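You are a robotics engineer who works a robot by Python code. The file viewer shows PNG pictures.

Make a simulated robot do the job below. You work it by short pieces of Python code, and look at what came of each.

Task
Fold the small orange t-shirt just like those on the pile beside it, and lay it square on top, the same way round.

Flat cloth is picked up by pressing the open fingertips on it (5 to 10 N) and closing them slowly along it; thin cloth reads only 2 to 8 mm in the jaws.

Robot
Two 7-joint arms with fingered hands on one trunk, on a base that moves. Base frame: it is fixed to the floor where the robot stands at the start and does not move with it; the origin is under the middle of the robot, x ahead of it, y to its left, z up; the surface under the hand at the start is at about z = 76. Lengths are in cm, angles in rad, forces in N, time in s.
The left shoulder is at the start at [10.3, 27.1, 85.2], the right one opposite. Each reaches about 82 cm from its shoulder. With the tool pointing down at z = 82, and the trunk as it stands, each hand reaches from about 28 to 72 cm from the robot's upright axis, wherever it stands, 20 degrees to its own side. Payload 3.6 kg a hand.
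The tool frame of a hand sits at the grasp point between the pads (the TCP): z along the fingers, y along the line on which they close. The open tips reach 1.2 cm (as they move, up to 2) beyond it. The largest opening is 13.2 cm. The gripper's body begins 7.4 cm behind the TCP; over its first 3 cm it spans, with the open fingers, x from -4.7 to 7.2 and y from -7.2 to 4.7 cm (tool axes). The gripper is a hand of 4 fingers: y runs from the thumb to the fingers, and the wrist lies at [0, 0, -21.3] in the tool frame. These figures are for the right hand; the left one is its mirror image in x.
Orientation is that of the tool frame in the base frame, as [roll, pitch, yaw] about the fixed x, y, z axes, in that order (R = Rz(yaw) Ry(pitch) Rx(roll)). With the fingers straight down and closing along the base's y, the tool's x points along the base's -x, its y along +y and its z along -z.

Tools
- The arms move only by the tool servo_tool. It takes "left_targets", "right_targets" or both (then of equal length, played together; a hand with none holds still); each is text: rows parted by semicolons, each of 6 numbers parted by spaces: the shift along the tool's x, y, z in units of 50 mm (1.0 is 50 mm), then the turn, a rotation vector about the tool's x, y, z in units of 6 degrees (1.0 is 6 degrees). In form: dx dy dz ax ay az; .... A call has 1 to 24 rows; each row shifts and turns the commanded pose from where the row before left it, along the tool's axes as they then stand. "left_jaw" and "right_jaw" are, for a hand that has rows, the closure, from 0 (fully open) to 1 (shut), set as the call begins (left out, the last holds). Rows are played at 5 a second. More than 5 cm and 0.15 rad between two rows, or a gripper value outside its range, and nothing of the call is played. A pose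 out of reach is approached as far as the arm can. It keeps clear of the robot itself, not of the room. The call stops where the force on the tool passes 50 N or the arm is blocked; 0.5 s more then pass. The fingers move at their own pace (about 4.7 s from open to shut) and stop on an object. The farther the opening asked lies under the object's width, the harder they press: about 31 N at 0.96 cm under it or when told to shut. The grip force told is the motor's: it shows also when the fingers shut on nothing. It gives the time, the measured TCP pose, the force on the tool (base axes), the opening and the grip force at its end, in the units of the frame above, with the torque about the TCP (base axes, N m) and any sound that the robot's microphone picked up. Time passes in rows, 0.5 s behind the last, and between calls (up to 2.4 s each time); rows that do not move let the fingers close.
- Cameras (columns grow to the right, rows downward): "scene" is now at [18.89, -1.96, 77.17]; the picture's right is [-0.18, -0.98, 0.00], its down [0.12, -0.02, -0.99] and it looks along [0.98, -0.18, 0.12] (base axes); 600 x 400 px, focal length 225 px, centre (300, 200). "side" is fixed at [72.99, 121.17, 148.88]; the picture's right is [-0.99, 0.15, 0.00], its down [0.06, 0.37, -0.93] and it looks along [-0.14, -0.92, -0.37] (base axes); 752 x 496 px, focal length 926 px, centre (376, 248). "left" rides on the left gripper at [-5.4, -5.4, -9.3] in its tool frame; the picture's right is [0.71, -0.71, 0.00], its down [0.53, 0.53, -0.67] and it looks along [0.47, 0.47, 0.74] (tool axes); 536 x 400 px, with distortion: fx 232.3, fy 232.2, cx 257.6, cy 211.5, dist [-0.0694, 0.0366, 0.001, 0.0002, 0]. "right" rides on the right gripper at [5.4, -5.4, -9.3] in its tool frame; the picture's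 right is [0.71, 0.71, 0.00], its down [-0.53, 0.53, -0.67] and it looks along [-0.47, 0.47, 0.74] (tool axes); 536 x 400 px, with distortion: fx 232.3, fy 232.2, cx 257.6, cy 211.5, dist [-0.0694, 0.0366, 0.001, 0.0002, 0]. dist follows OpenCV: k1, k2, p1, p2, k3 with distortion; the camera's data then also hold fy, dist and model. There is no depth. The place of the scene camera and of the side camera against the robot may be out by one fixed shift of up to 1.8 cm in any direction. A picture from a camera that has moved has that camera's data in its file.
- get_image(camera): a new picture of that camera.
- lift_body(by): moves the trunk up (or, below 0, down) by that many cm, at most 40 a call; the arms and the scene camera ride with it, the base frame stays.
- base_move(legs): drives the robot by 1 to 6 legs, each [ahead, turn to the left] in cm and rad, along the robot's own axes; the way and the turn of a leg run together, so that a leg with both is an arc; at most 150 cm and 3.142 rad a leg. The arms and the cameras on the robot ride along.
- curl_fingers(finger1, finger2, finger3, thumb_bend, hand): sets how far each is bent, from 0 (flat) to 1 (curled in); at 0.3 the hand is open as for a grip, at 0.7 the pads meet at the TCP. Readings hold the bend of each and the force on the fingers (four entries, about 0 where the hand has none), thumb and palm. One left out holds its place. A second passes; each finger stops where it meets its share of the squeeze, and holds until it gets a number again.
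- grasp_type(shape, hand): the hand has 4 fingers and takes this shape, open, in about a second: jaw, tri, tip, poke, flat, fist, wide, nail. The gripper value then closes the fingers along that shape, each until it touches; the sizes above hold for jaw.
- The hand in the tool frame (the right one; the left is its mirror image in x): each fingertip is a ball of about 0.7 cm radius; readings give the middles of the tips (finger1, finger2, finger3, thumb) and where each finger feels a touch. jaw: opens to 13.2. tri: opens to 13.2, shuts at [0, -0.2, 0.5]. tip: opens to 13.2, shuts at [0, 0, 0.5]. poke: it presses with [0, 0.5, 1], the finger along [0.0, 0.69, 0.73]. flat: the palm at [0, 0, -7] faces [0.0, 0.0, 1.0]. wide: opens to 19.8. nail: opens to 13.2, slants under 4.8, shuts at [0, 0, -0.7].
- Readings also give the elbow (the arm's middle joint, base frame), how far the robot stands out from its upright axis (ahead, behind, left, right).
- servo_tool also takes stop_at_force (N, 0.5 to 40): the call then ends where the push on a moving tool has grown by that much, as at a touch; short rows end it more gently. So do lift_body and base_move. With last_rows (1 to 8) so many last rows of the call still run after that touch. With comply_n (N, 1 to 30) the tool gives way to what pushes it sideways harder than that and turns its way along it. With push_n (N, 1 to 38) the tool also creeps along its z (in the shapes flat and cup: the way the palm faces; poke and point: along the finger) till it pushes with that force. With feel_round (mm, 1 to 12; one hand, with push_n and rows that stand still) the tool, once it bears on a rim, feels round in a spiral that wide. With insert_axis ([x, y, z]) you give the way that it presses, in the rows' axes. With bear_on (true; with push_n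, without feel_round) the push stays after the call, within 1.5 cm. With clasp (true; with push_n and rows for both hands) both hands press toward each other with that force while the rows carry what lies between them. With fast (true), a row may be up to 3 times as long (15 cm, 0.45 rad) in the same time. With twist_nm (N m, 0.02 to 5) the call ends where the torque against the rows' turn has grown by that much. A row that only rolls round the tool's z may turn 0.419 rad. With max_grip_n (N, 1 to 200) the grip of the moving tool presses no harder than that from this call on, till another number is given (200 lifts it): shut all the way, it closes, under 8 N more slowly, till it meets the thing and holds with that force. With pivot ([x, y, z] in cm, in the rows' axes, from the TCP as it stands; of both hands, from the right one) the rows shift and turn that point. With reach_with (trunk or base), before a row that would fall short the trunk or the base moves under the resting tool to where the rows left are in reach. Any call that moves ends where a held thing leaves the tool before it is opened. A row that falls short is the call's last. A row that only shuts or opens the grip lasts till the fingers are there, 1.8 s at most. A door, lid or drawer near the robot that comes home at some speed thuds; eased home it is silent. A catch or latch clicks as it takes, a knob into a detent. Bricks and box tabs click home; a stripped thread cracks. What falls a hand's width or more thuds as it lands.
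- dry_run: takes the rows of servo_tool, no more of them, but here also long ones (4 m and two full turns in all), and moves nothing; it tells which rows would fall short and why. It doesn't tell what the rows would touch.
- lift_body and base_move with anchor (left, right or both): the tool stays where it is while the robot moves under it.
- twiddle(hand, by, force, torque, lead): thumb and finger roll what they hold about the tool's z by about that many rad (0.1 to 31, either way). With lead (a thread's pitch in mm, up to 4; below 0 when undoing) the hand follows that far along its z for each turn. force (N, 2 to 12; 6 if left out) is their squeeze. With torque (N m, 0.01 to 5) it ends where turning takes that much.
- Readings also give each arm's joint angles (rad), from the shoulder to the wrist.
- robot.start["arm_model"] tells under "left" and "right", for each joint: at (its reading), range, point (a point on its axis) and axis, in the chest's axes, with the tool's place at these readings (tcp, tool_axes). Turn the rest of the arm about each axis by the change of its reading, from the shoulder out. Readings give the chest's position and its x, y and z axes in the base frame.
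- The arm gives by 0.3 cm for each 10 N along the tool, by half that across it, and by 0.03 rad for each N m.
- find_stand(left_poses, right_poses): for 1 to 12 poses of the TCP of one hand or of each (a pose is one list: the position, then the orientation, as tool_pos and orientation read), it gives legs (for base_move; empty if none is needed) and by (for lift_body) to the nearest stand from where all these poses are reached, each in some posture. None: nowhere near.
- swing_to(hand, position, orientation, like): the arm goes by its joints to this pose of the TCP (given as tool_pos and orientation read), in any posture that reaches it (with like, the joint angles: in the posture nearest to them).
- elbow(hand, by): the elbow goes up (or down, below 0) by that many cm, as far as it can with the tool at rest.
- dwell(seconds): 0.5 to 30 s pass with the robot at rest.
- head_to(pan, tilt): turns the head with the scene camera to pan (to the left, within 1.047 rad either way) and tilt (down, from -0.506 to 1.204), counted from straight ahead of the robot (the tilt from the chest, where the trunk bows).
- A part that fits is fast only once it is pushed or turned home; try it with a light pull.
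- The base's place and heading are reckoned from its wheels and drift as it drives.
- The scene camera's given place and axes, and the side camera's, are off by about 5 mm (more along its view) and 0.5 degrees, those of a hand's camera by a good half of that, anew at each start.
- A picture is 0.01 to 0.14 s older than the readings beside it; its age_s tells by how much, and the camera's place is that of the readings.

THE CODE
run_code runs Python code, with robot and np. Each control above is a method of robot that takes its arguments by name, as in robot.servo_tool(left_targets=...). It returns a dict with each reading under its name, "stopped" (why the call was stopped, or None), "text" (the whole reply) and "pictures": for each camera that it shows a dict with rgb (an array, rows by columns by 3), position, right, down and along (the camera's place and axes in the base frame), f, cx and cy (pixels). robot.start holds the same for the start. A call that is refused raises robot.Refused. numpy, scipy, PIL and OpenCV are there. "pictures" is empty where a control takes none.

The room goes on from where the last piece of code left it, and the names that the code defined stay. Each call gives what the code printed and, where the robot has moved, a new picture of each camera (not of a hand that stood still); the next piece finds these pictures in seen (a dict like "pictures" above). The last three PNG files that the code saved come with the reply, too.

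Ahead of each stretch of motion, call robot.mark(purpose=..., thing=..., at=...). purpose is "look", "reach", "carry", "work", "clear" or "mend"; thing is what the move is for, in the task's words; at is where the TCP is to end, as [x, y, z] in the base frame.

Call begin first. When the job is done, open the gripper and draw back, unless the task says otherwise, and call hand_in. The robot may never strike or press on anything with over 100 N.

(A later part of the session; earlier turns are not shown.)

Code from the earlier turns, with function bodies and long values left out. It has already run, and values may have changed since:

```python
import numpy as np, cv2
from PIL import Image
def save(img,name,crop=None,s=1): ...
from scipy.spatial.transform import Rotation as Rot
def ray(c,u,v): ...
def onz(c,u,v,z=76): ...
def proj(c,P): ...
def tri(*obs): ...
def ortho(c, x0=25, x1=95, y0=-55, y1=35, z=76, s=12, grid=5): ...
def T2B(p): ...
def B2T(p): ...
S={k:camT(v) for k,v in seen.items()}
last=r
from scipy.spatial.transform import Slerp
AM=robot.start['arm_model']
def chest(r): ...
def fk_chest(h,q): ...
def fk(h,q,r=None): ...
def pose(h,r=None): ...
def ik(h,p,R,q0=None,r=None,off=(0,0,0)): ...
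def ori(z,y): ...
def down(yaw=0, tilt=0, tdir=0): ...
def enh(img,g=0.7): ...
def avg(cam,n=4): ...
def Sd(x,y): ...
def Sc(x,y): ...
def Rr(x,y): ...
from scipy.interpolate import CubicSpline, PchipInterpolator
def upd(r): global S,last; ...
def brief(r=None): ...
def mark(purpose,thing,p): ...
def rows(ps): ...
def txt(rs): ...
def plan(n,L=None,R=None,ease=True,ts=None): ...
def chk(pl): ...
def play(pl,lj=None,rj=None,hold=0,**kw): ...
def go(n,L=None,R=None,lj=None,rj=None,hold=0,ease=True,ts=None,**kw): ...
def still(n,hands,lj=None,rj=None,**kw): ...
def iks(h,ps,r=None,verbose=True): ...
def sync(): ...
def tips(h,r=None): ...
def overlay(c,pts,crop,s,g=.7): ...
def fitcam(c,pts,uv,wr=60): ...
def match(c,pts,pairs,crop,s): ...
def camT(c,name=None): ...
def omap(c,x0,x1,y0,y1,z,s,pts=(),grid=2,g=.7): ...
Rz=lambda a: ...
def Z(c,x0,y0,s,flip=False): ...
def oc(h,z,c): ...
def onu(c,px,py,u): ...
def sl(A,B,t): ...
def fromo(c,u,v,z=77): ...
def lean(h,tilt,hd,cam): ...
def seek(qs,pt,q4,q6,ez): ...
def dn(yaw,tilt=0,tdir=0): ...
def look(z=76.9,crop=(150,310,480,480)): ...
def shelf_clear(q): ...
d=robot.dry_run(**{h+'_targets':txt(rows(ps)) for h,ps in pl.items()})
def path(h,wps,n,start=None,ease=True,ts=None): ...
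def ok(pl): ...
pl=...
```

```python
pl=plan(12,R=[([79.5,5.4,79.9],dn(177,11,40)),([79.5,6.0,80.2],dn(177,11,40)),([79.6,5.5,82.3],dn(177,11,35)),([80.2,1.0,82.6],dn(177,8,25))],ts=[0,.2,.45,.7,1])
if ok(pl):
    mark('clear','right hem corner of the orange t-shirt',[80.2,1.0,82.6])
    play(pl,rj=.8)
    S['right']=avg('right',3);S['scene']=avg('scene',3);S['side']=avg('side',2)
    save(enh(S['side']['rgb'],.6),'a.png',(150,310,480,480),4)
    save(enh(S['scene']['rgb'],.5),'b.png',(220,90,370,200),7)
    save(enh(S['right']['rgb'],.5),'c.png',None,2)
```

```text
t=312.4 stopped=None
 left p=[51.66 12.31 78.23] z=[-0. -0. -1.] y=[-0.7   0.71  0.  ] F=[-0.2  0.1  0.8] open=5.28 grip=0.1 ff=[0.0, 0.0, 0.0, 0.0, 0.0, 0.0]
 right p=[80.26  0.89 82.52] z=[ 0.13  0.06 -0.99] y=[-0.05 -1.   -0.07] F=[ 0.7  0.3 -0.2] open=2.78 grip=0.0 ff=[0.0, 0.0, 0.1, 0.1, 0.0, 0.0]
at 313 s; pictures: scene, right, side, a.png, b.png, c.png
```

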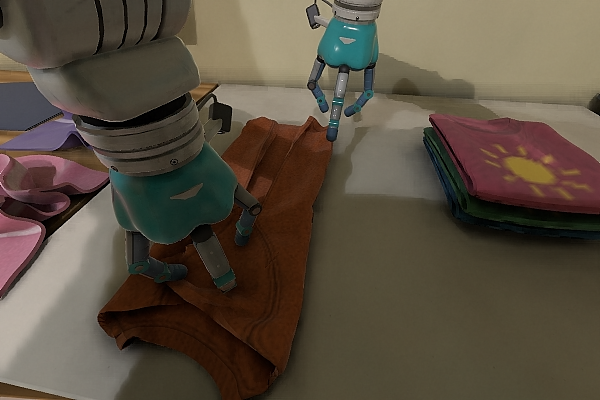

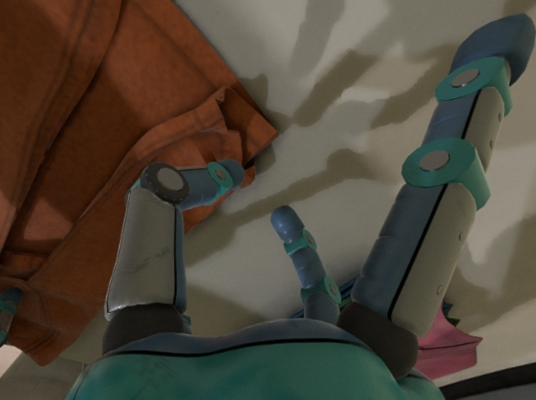

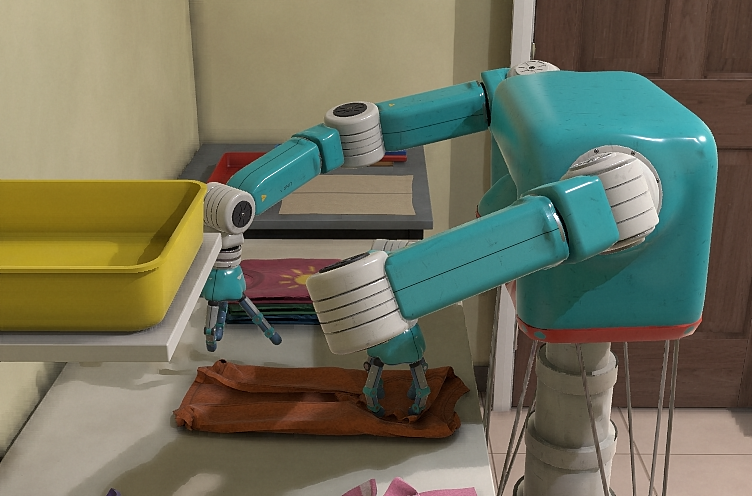

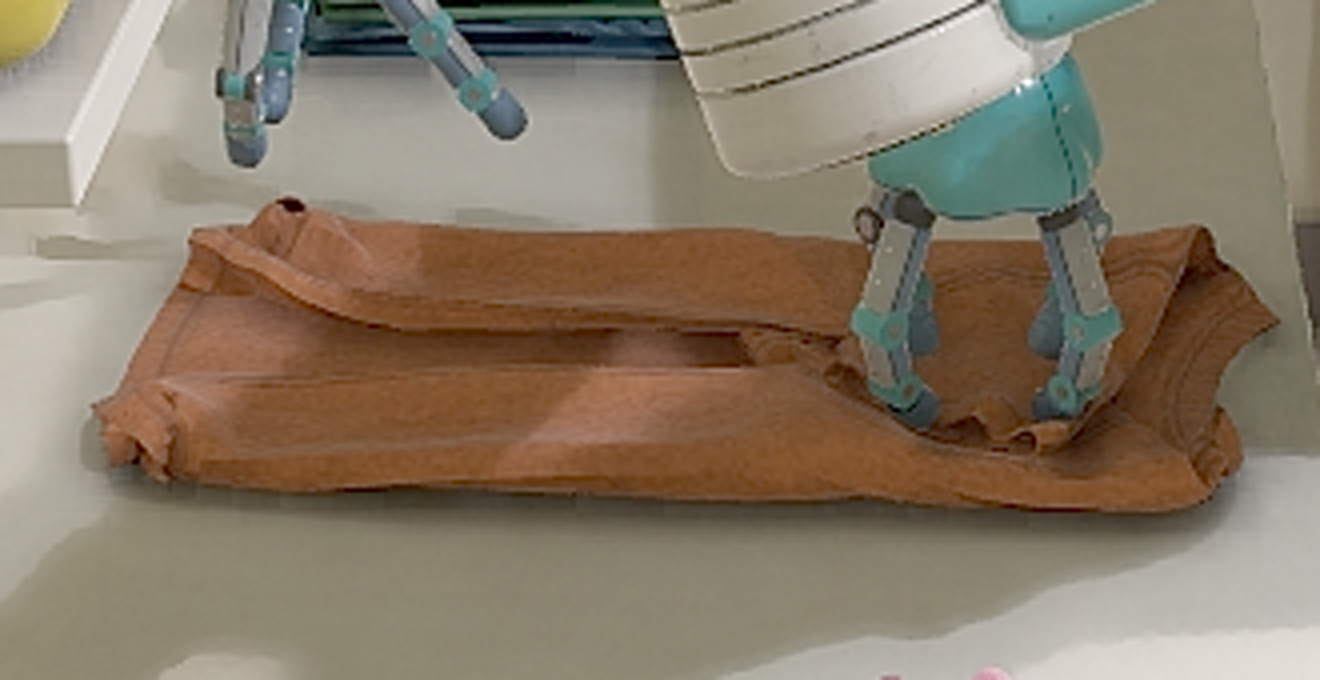

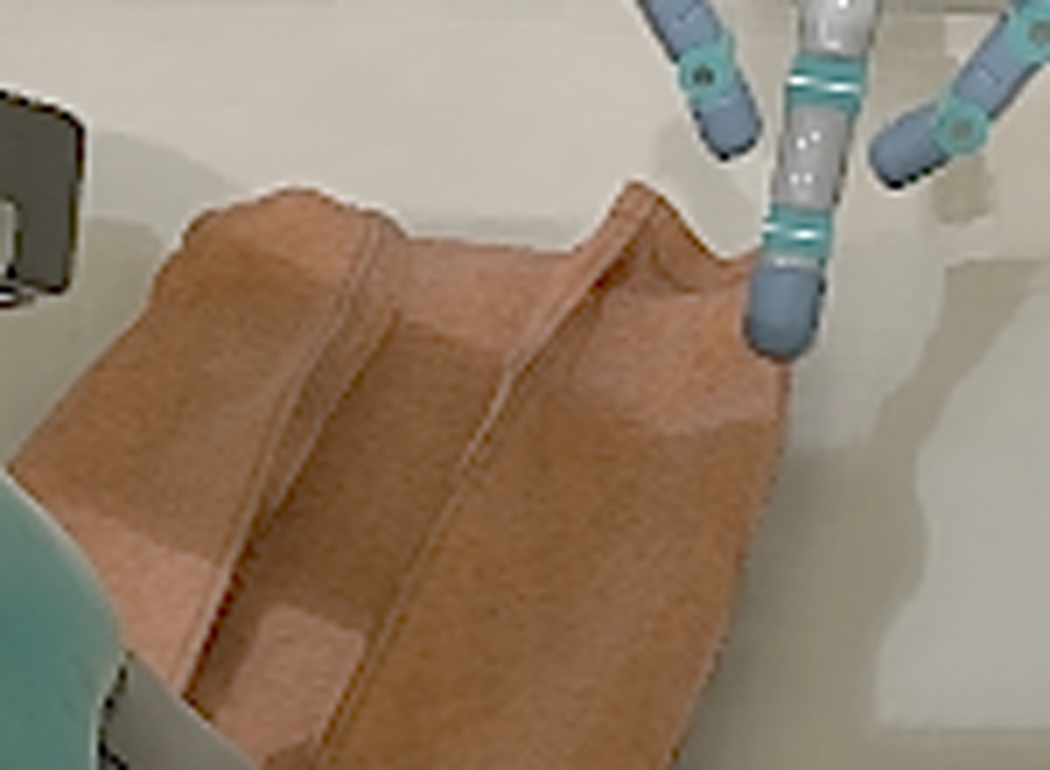

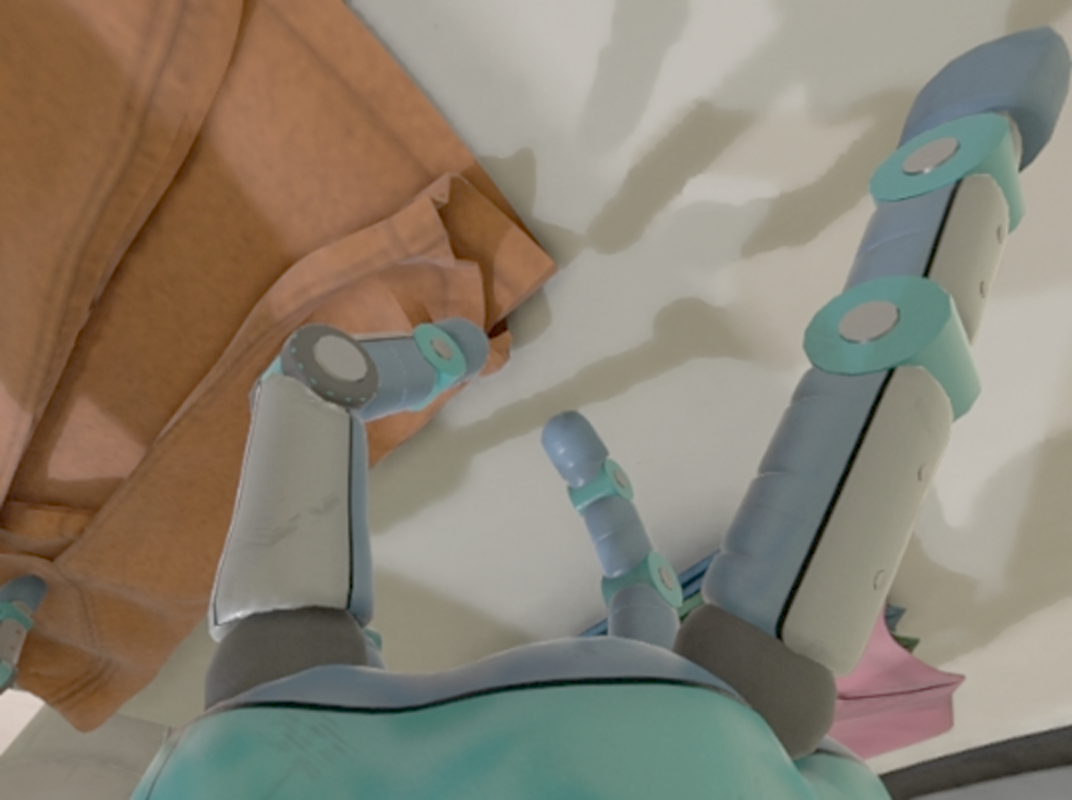

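```python
A=Z(S['scene'],220,90,7);B=Z(S['right'],0,0,2);C=Z(S['side'],150,310,4)
print('standing corner',tri(A(637,183),B(452,175),C(192,230)))
print('fold pt',tri(B(556,266),C(240,225)), onz(*B(556,266),76.6))
print('tube',tri(B(505,335),C(293,203)))
print('seam',tri(A(510,375),B(270,290),C(365,318)))
print('left lump top',tri(A(300,190),C(135,392)), tri(A(300,190),C(95,405)), tri(A(380,215),C(95,405)),tri(A(380,215),C(160,380)))
save(enh(S['right']['rgb'],.5),'a.png',(110,50,310,220),6)
save(enh(S['side']['rgb'],.55),'b.png',(165,350,265,440),11)
Image.fromarray(omap(S['right'],68,88,-6,18,77.3,40,pts=[t[:2] for t in tips('right')],grid=2,g=.5)).save('c.png')
```

```text
standing corner (array([82.64,  5.37, 79.27]), [0.22, 0.36, 0.38])
fold pt (array([82.12,  0.84, 77.01]), [0.72, 0.72]) [82.75488434  0.98901216 76.6       ]
tube (array([79.64,  0.81, 77.97]), [0.49, 0.49])
seam (array([75.58,  7.91, 76.95]), [0.05, 0.24, 0.25])
left lump top (array([82.64, 15.23, 78.19]), [0.07, 0.07]) (array([84.  , 15.59, 77.7 ]), [0.23, 0.23]) (array([84.65, 13.47, 76.6 ]), [0.04, 0.04]) (array([82.34, 12.94, 77.54]), [0.16, 0.16])
at 313 s; pictures: a.png, b.png, c.png
```

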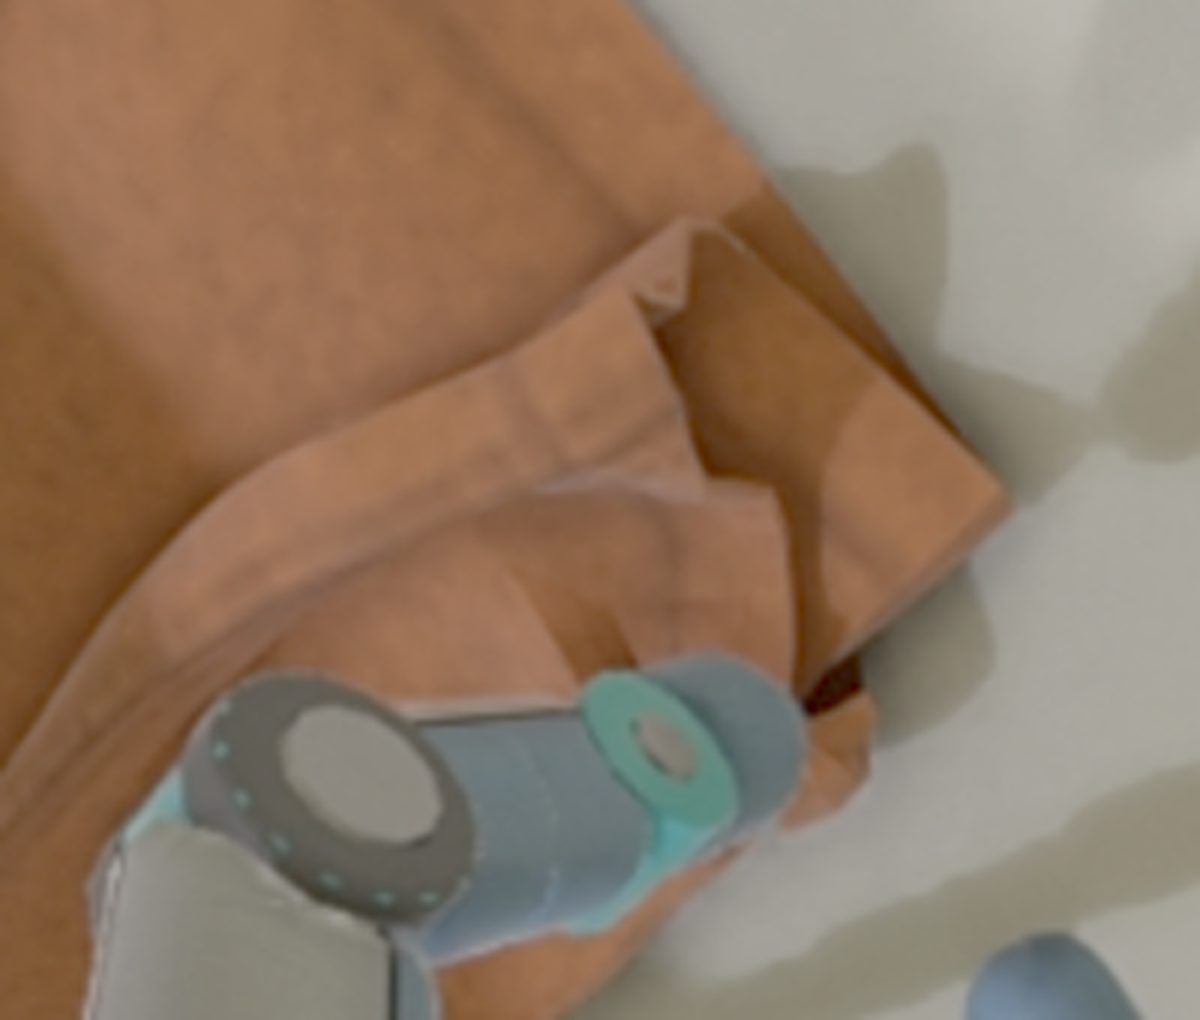

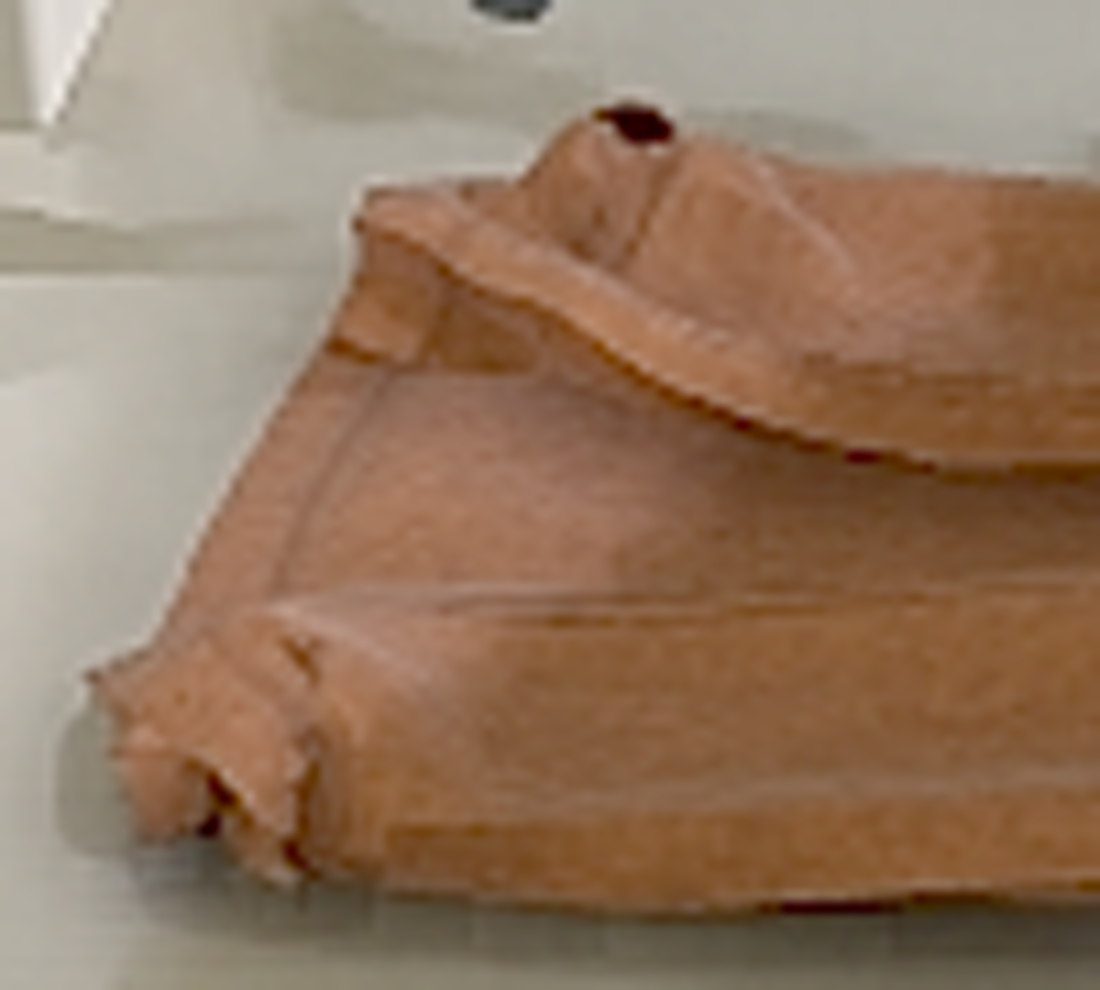

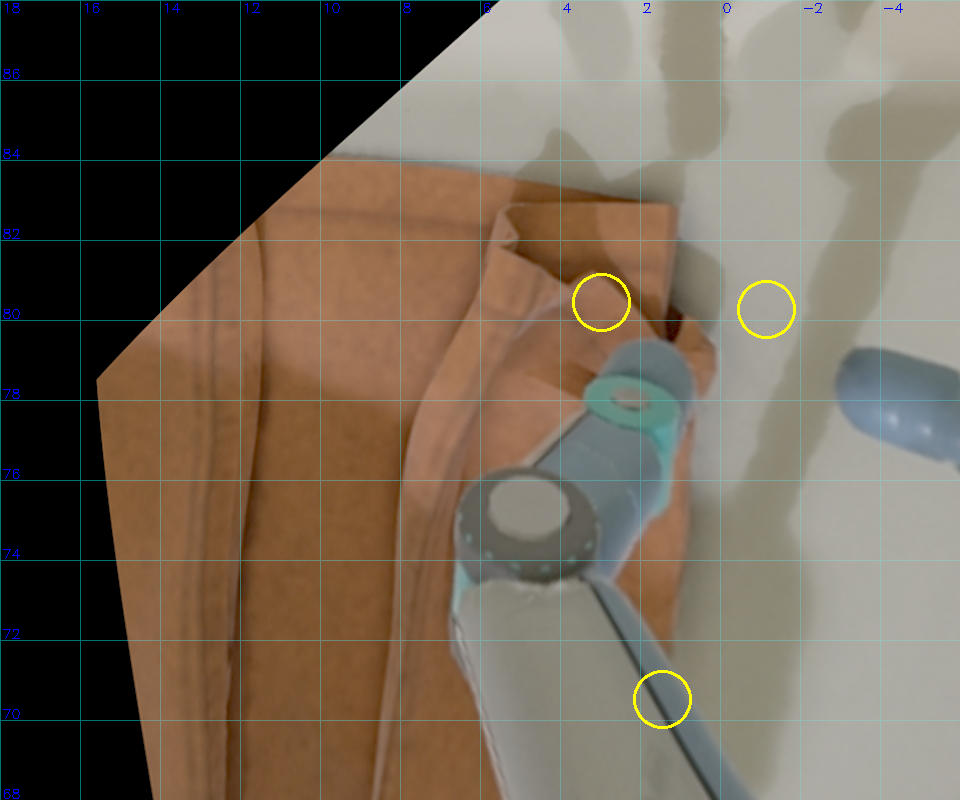

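```python
pl=plan(13,R=[([80.4,1.6,80.3],dn(177,11,45)),([80.7,4.2,79.1],dn(177,14,55)),([81.2,7.4,78.9],dn(177,18,60)),([81.0,8.6,78.8],dn(177,19,60))])
if ok(pl):
    mark('work','right hem corner of the orange t-shirt',[81.0,8.6,78.8])
    play(pl)
    print(tips('right').round(2))
    S['right']=avg('right',3);S['scene']=avg('scene',3);S['side']=avg('side',2)
    save(enh(S['side']['rgb'],.6),'a.png',(150,310,480,480),4)
    save(enh(S['scene']['rgb'],.5),'b.png',(220,90,370,200),7)
    save(enh(S['right']['rgb'],.5),'c.png',None,2)
```

```text
t=315.5 stopped=None
 left p=[51.65 12.3  78.23] z=[-0. -0. -1.] y=[-0.7   0.71  0.  ] F=[-0.4  0.   0.5] open=5.28 grip=0.1 ff=[0.1, 0.0, 0.1, 0.0, 0.0, 0.0]
 right p=[80.98  8.58 78.84] z=[ 0.16  0.28 -0.95] y=[-0.03 -0.96 -0.29] F=[ 1.   0.3 -0.2] open=2.78 grip=0.0 ff=[0.0, 0.1, 0.1, 0.0, 0.0, 0.0]
[[90.27  7.61 81.18]
 [81.04  6.72 77.78]
 [71.22  9.   78.42]
 [81.13 10.69 78.95]]
at 316 s; pictures: scene, right, side, a.png, b.png, c.png
```

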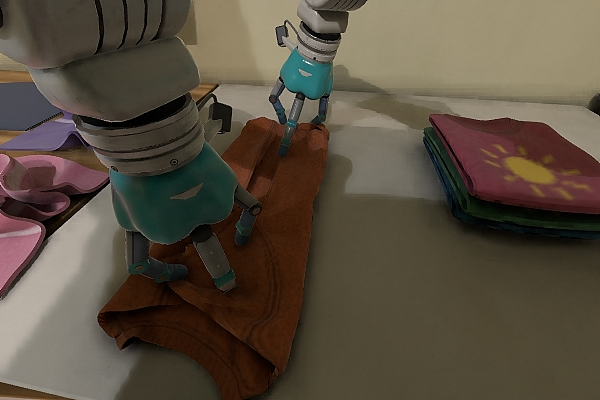

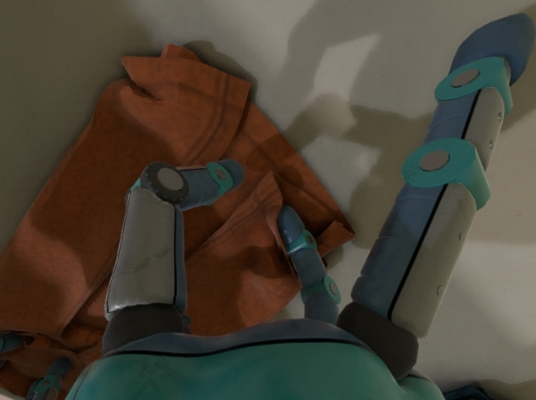

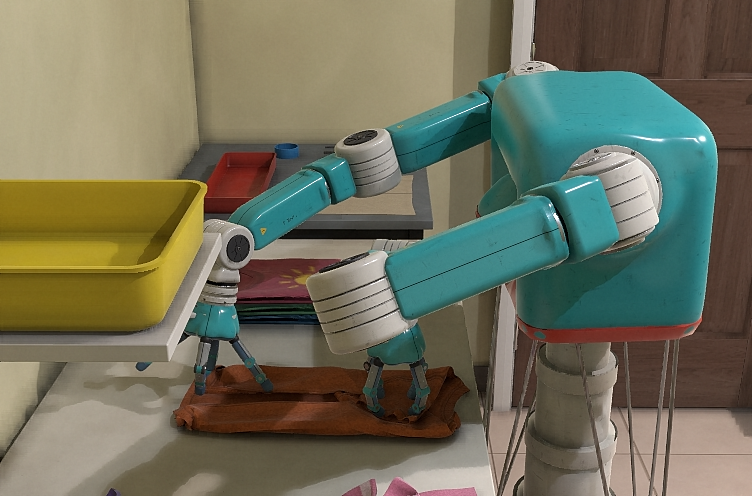

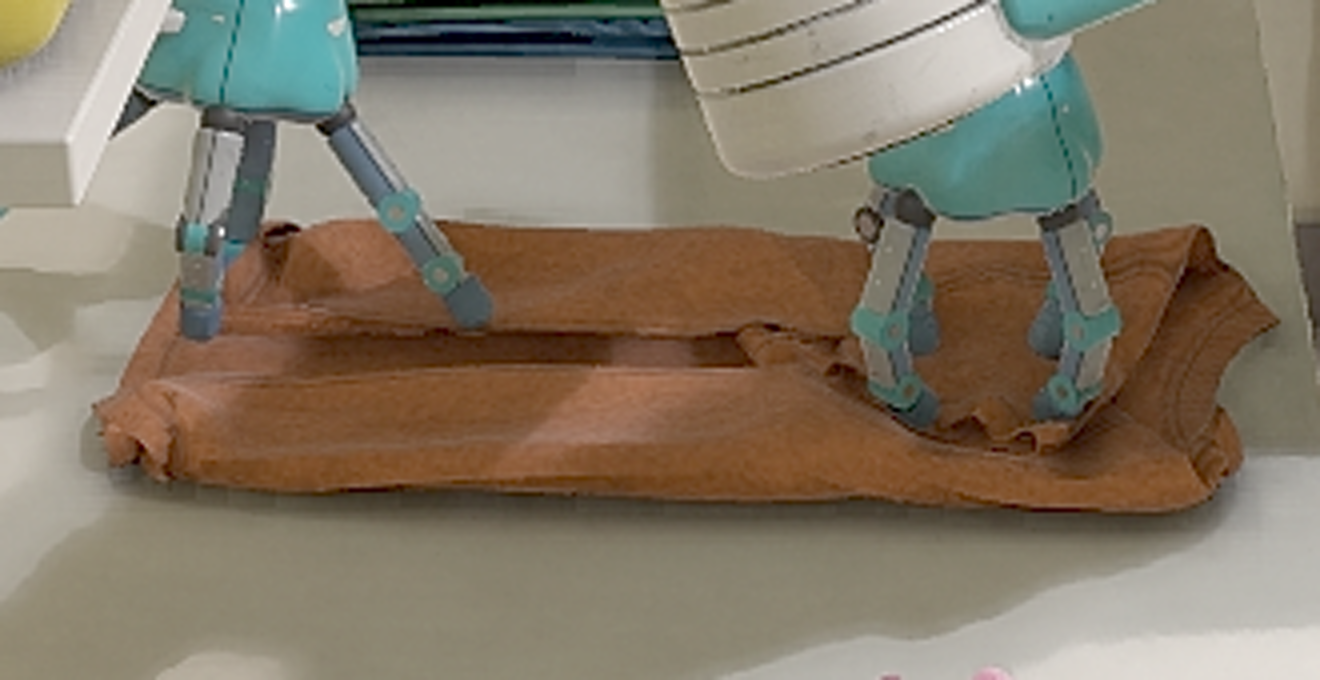

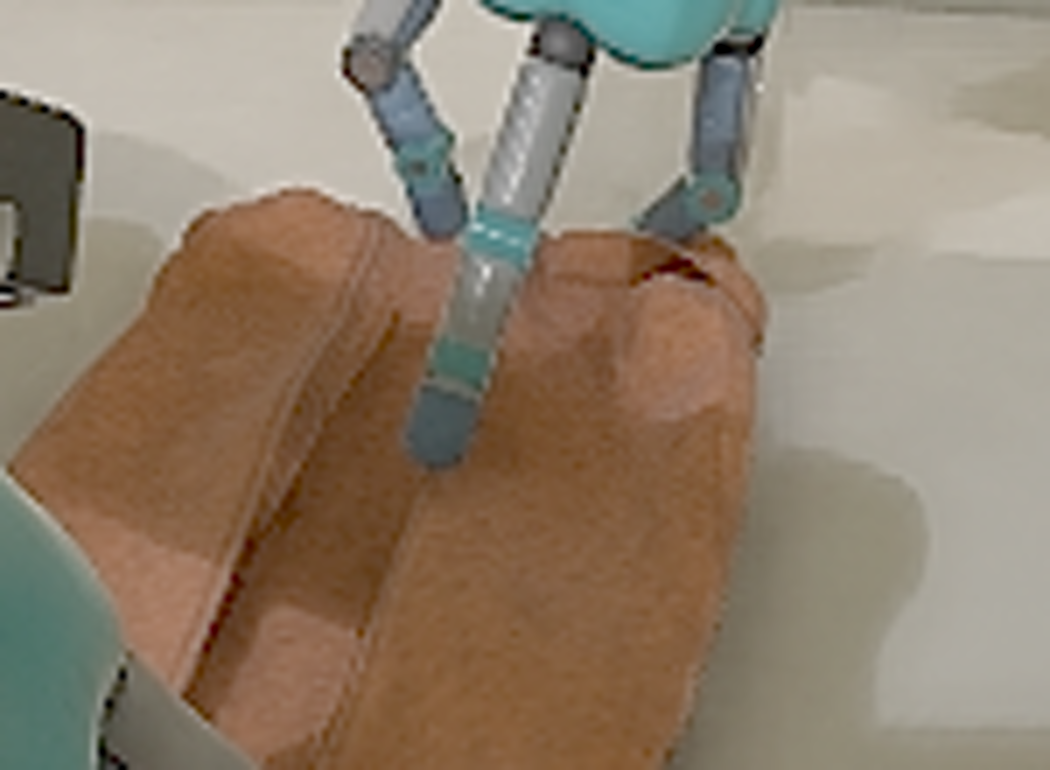

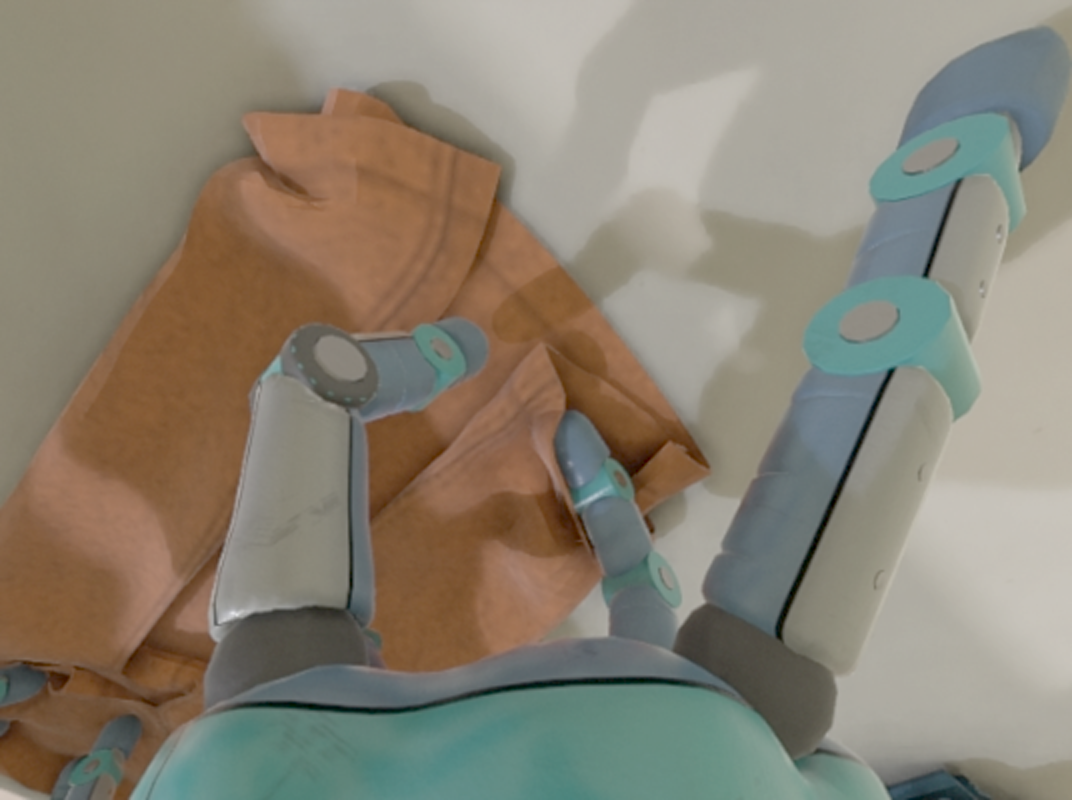

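```python
print(np.round(last['left_joint angles'],2),np.round(last['right_joint angles'],2),last['stands out'],last['robot x, y, heading'],last['trunk travel left (down, up)'])
print(np.array(AM['left']['range']).round(2).tolist()); print(np.array(AM['right']['range']).round(2).tolist())
for dz in (0,-5,-10):
  for h,p,y,cur in (('left',[78.8,17.6,77.55],165,45),('right',[78.3,1.6,77.9],15,177)):
    q=np.array(last[h+'_joint angles']);p0,R0=pose(h)
    for t in np.linspace(0,1,12)[1:]:
        q,e=ik(h,p0+(np.array(p)-p0)*t,dn(cur+(y-cur)*t),q,off=(0,0,dz))
    print(dz,h,q.round(2),round(e,2), shelf_clear(q) if h=='left' else '')
```

```text
[ 1.25  0.67 -1.58  2.21 -1.99  1.36  1.04] [ 1.41 -0.02 -1.31  0.53 -1.64  1.03 -0.74] [68.0, 25.0, 46.0, 36.0] [22.91, -2.49, -0.165] [-40.5, 27.1]
[[-1.15, 2.97], [-0.4, 2.57], [-2.57, 2.57], [0.03, 2.51], [-2.86, 2.86], [-2.01, 2.01], [-3.0, 3.0]]
[[-1.15, 2.97], [-0.4, 2.57], [-2.57, 2.57], [0.03, 2.51], [-2.86, 2.86], [-2.01, 2.01], [-3.0, 3.0]]
0 left [ 1.24  0.52 -1.28  1.09 -1.78  1.36  2.11] 0.0 10.4
0 right [ 1.48 -0.22 -1.57  0.05 -1.39  1.32  1.85] 0.32 
-5 left [ 1.33  0.59 -1.3   1.18 -1.69  1.42  2.16] 0.0 7.5
-5 right [ 1.57 -0.2  -1.59  0.05 -1.31  1.42  1.84] 1.07 
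-10 left [ 1.42  0.64 -1.32  1.24 -1.6   1.46  2.18] 0.0 6.4
-10 right [ 1.67 -0.18 -1.62  0.05 -1.23  1.52  1.84] 1.54
at 316 s; pictures: none, as the robot has not moved
```

```python
import copy
def virt(du=0,dth=0,dz=0,r=None,dv=0):
    # readings as they would be after moving the base by (du,dv) in T and turning it by dth
    r=r or last; v=dict(r)
    x,y,th=r['robot x, y, heading']; o=np.array([x,y,0.]); Rm=Rot.from_euler('z',dth).as_matrix()
    c=np.array(r['chest position'],float); A=np.array(r['chest axes'],float)
    v['chest position']=(o+Rm@(c-o)+T2B([du,dv,dz])).tolist(); v['chest axes']=(A@Rm.T).tolist()
    return v
print(last['chest position'],last['chest axes'])
for h in ('left','right'): print([x.round(1) for x in fk(h,last[h+'_joint angles'])[2]])
for dth,dz in ((0,0),(0,4),(.06,0),(.1,0),(.15,0)):
  v=virt(0,dth,dz)
  for h,p,y,cur in (('left',[78.8,17.6,77.55],165,45),('right',[78.3,1.6,77.9],15,177)):
    q=np.array(last[h+'_joint angles']);p0,R0=pose(h)
    for t in np.linspace(0,1,12)[1:]:
        q,e=ik(h,p0+(np.array(p)-p0)*t,dn(cur+(y-cur)*t),q,r=v)
    print(dth,dz,h,q.round(2),round(e,2))
```

```text
[23.95, -2.57, 112.78] [[0.9861, -0.1621, -0.0369], [0.1622, 0.9868, -0.0001], [0.0365, -0.0059, 0.9993]]
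[array([ 26. ,  22.7, 112.8]), array([ 28. ,  29.1, 114.1]), array([ 36.2,  33.2, 112.2]), array([ 56.4,  40. , 106.7]), array([ 56.6,  30.9, 103.6]), array([51.6, 12.4, 99.7]), array([51.5, 12.4, 94.2])]
[array([ 25.9, -20.2, 112.8]), array([ 27.9, -26.5, 114.4]), array([ 36.6, -24.1, 111.8]), array([ 56.1, -15.7, 106. ]), array([ 64.3, -11.2, 103.5]), array([77.4,  2.6, 99.2]), array([78.3,  4.1, 94. ])]
0 0 left [ 1.24  0.52 -1.28  1.09 -1.78  1.36  2.11] 0.0
0 0 right [ 1.48 -0.22 -1.57  0.05 -1.39  1.32  1.85] 0.32
0 4 left [ 1.18  0.46 -1.26  0.99 -1.83  1.31  2.06] 0.0
0 4 right [ 1.41 -0.16 -1.57  0.19 -1.45  1.22  1.92] 0.38
0.06 0 left [ 1.27  0.41 -1.28  0.96 -1.77  1.37  2.04] 0.0
0.06 0 right [ 1.47 -0.17 -1.58  0.05 -1.36  1.35  1.85] 1.39
0.1 0 left [ 1.3   0.33 -1.28  0.86 -1.77  1.36  1.98] 0.0
0.1 0 right [ 1.46 -0.14 -1.6   0.05 -1.34  1.38  1.86] 2.12
0.15 0 left [ 1.33  0.22 -1.27  0.7  -1.76  1.36  1.89] 0.0
0.15 0 right [ 1.42 -0.11 -0.41  0.05 -2.53  1.44  1.85] 3.03
at 316 s; pictures: none, as the robot has not moved
```

```python
pR=path('right',[([82.0,8.0,81.0],dn(177,19,55)),([79.5,4.5,83.5],dn(140,10,40)),([78.0,1.6,82.5],dn(60,2,30)),([78.0,1.6,80.3],dn(12))],24,ts=[0,.1,.3,.72,1],ease=False)
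chk({'right':pR})
pl=plan(24,R=[([82.0,8.0,81.0],dn(177,19,55)),([79.5,4.5,83.5],dn(140,10,40)),([78.0,1.6,82.5],dn(60,2,30)),([78.0,1.6,77.7],dn(12))],ts=[0,.1,.3,.72,1],ease=False)
chk(pl)
```

```text
right n 24 max step cm 1.29 rad 0.139
every row is in reach
right fingertips at the last pose, as now bent (base frame): [[67.7, -11.3, 81.3], [77.1, -8.8, 79.8], [86.9, -10.3, 81.3], [77.4, -12.8, 79.8]]
right n 24 max step cm 1.29 rad 0.139
every row is in reach
right fingertips at the last pose, as now bent (base frame): [[67.7, -11.3, 78.7], [77.2, -8.8, 77.2], [86.9, -10.3, 78.7], [77.4, -12.8, 77.2]]
at 316 s; pictures: scene, side
```

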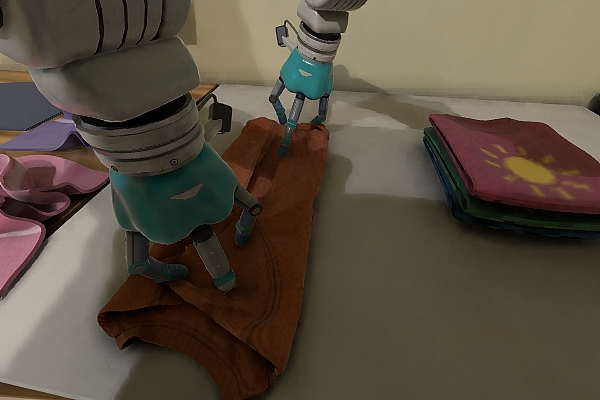

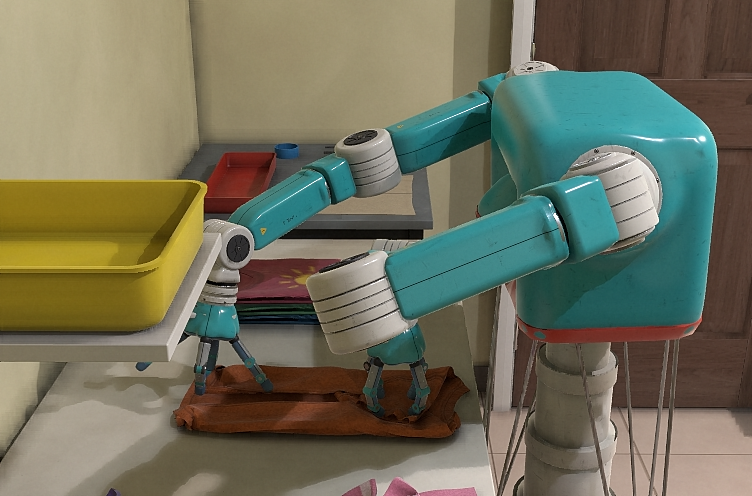

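```python
pl=plan(9,L=[([51.8,12.6,81.5],dn(50)),([59,17,85],dn(85))],R=[([82.0,8.0,81.0],dn(177,19,55)),([79.8,4.5,83.5],dn(135,10,40))],ts=[0,.33,1])
if ok(pl):
    mark('reach','hem of the orange t-shirt',[78.0,1.6,80.3])
    play(pl)
    upd(robot.grasp_type(shape='tip',hand='left'))
    pl=plan(19,L=[([74,18.5,84.5],dn(140)),([78.6,17.6,82.5],dn(162)),([78.6,17.6,80.5],dn(168))],R=[([78.3,1.8,83.5],dn(60,2,30)),([78.0,1.4,82.5],dn(25,0,30)),([78.0,1.4,80.8],dn(12))],ts=[0,.6,.87,1])
    print(ok(pl))
    look()
```

```text
right step too long 0.9832418245767574 0.1546593737175772
every row is in reach
left fingertips at the last pose, as now bent (base frame): [[61.8, 10.6, 84.5], [57.7, 8.2, 84.5], [60.1, 4.2, 84.5], [64.1, 6.6, 84.5]]
right fingertips at the last pose, as now bent (base frame): [[84.9, -16.1, 84.7], [77.9, -9.3, 82.7], [73.6, -0.4, 84.3], [81.1, -7.0, 83.4]]
at 316 s; pictures: scene, side
```

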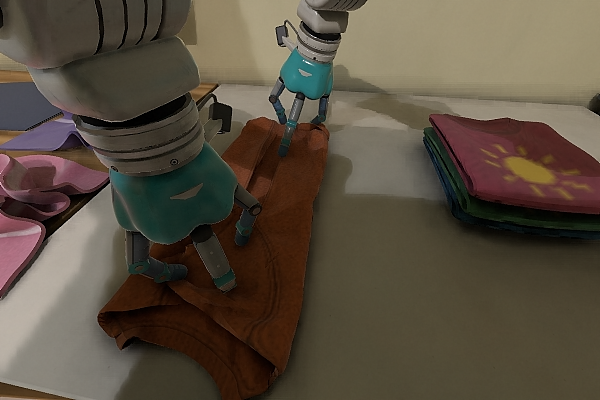

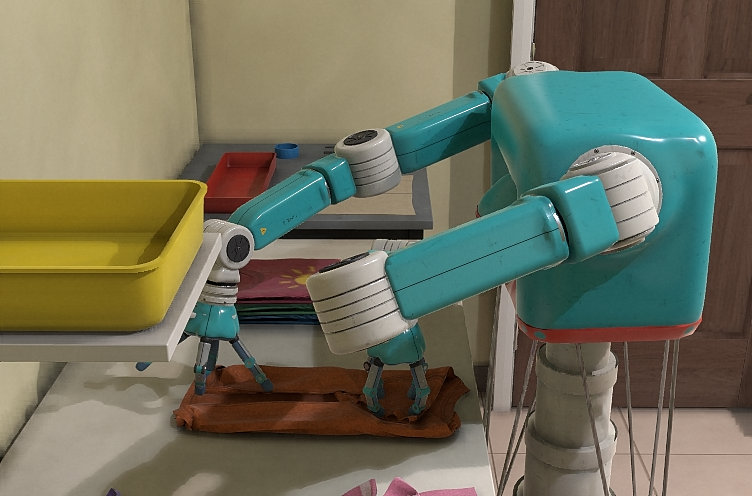

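```python
pl=plan(10,L=[([51.8,12.6,81.5],dn(50)),([59,18,85],dn(85))],R=[([82.0,8.0,81.0],dn(177,19,55)),([79.8,4.5,83.5],dn(135,10,40))],ts=[0,.33,1])
if ok(pl):
    mark('reach','hem of the orange t-shirt',[78.0,1.6,80.3])
    play(pl)
    upd(robot.grasp_type(shape='tip',hand='left'))
    pl=plan(20,L=[([74,19,84.5],dn(140)),([78.6,17.6,82.5],dn(162)),([78.6,17.6,80.5],dn(168))],R=[([78.3,1.8,83.5],dn(60,2,30)),([78.0,1.4,82.5],dn(25,0,30)),([78.0,1.4,80.8],dn(12))],ts=[0,.6,.87,1])
    print(ok(pl))
    look()
```

```text
t=318.0 stopped=None
 left p=[59.   18.04 85.05] z=[ 0.  0. -1.] y=[-1.    0.09 -0.  ] F=[-0.6  0.4 -0.3] open=5.28 grip=0.0 ff=[0.0, 0.0, 0.0, 0.0, 0.0, 0.0]
 right p=[79.86  4.48 83.49] z=[ 0.13  0.11 -0.98] y=[-0.69 -0.7  -0.17] F=[ 0.7  0.3 -0.2] open=2.78 grip=0.0 ff=[0.0, 0.1, 0.0, 0.0, 0.0, 0.1]
True
at 319 s; pictures: scene, right, left, side, a.png, b.png, c.png
```

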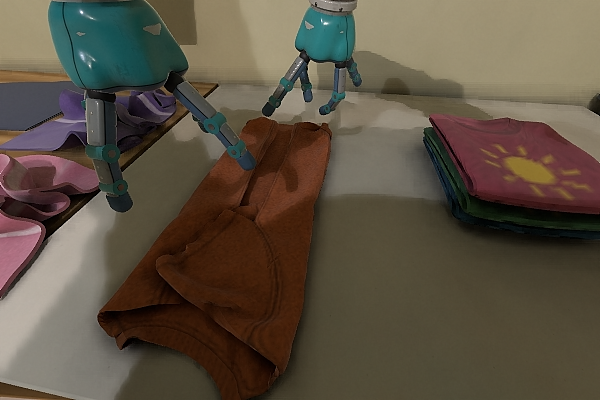

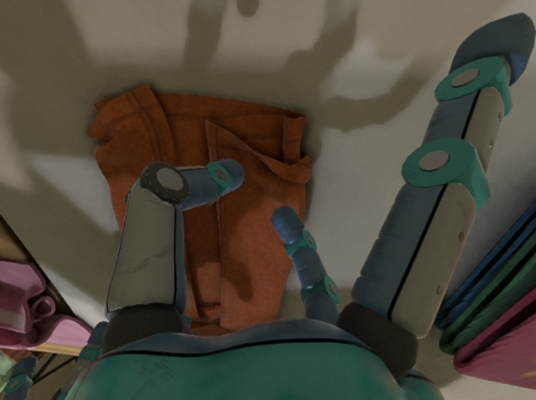

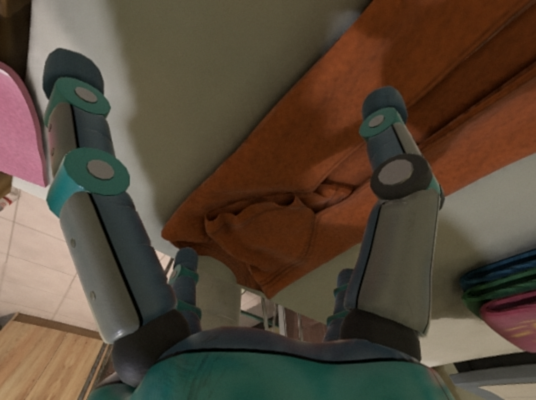

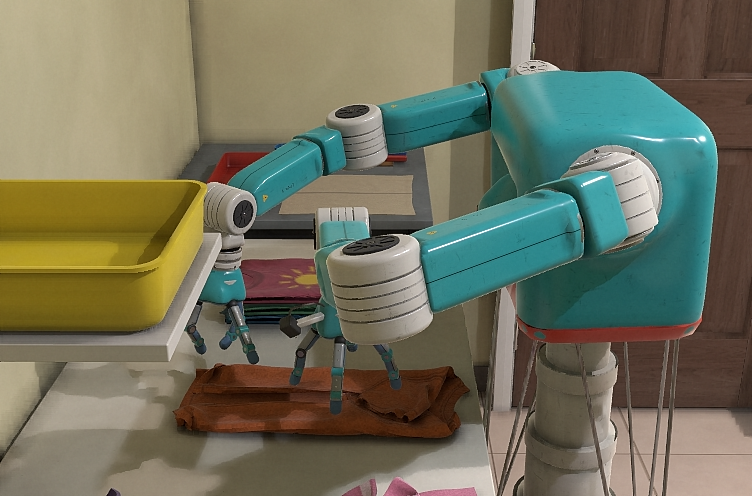

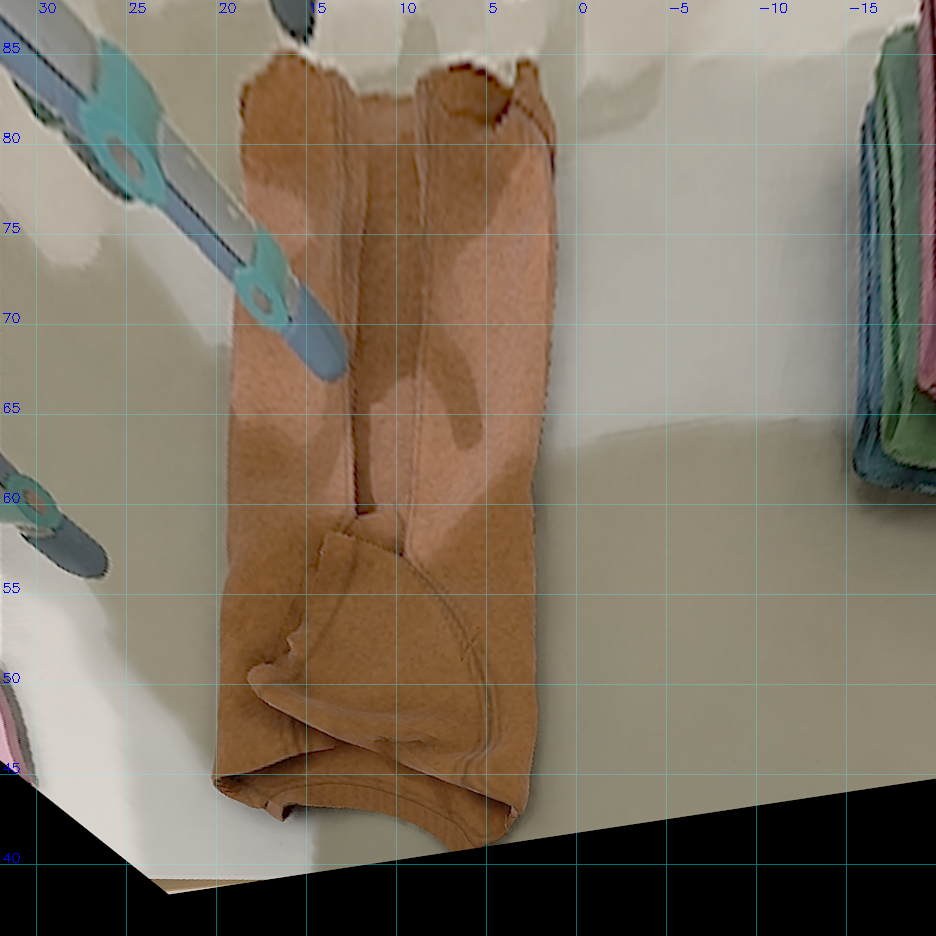

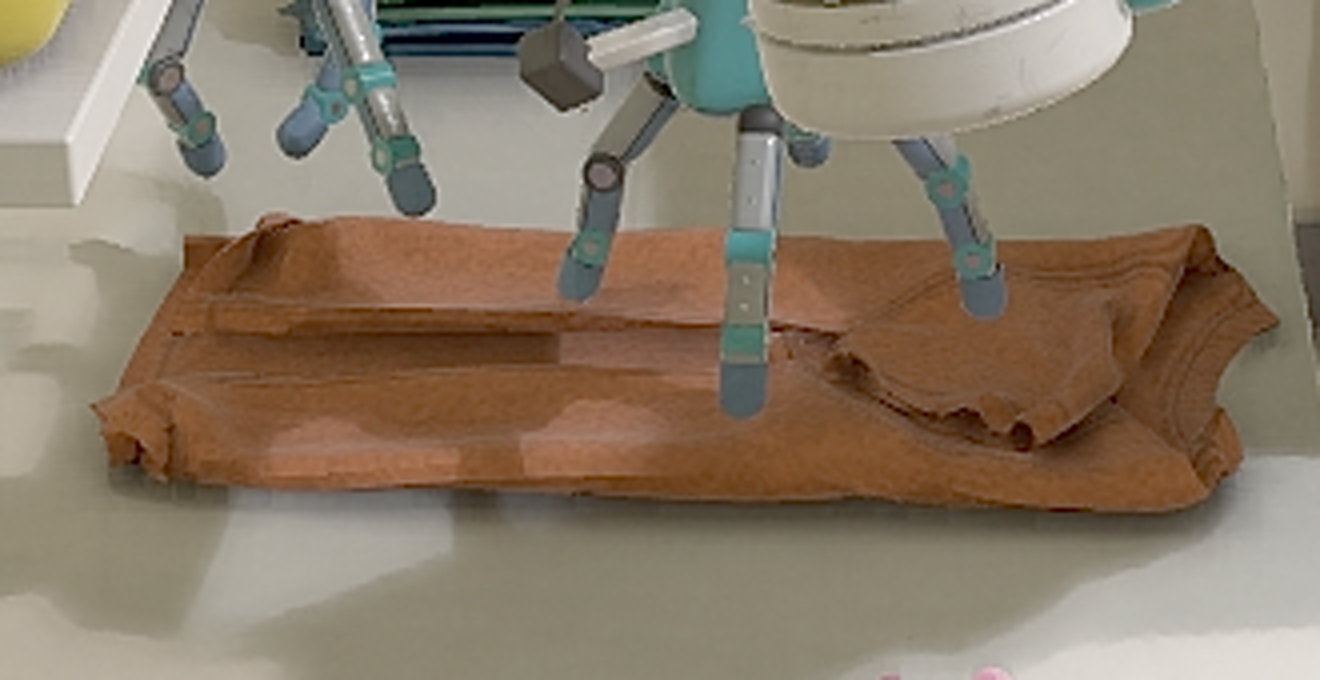

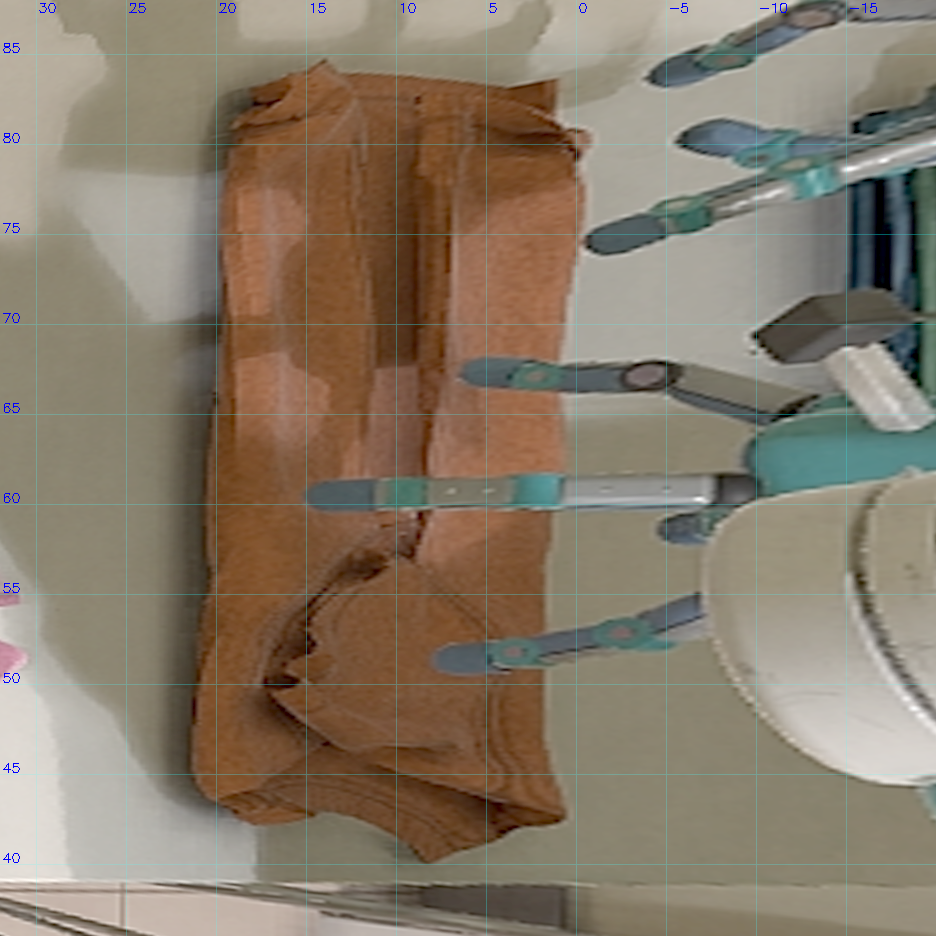

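```python
S['scene']=avg('scene',6);S['side']=avg('side',6);S['right']=avg('right',3)
save(enh(S['scene']['rgb'],.45),'a.png',(85,270,305,400),6)
save(enh(S['side']['rgb'],.5),'b.png',(405,355,485,445),11)
Image.fromarray(omap(S['right'],66,88,-4,24,77.3,36,grid=2,g=.5)).save('c.png')
```

```text
at 319 s; pictures: a.png, b.png, c.png
```

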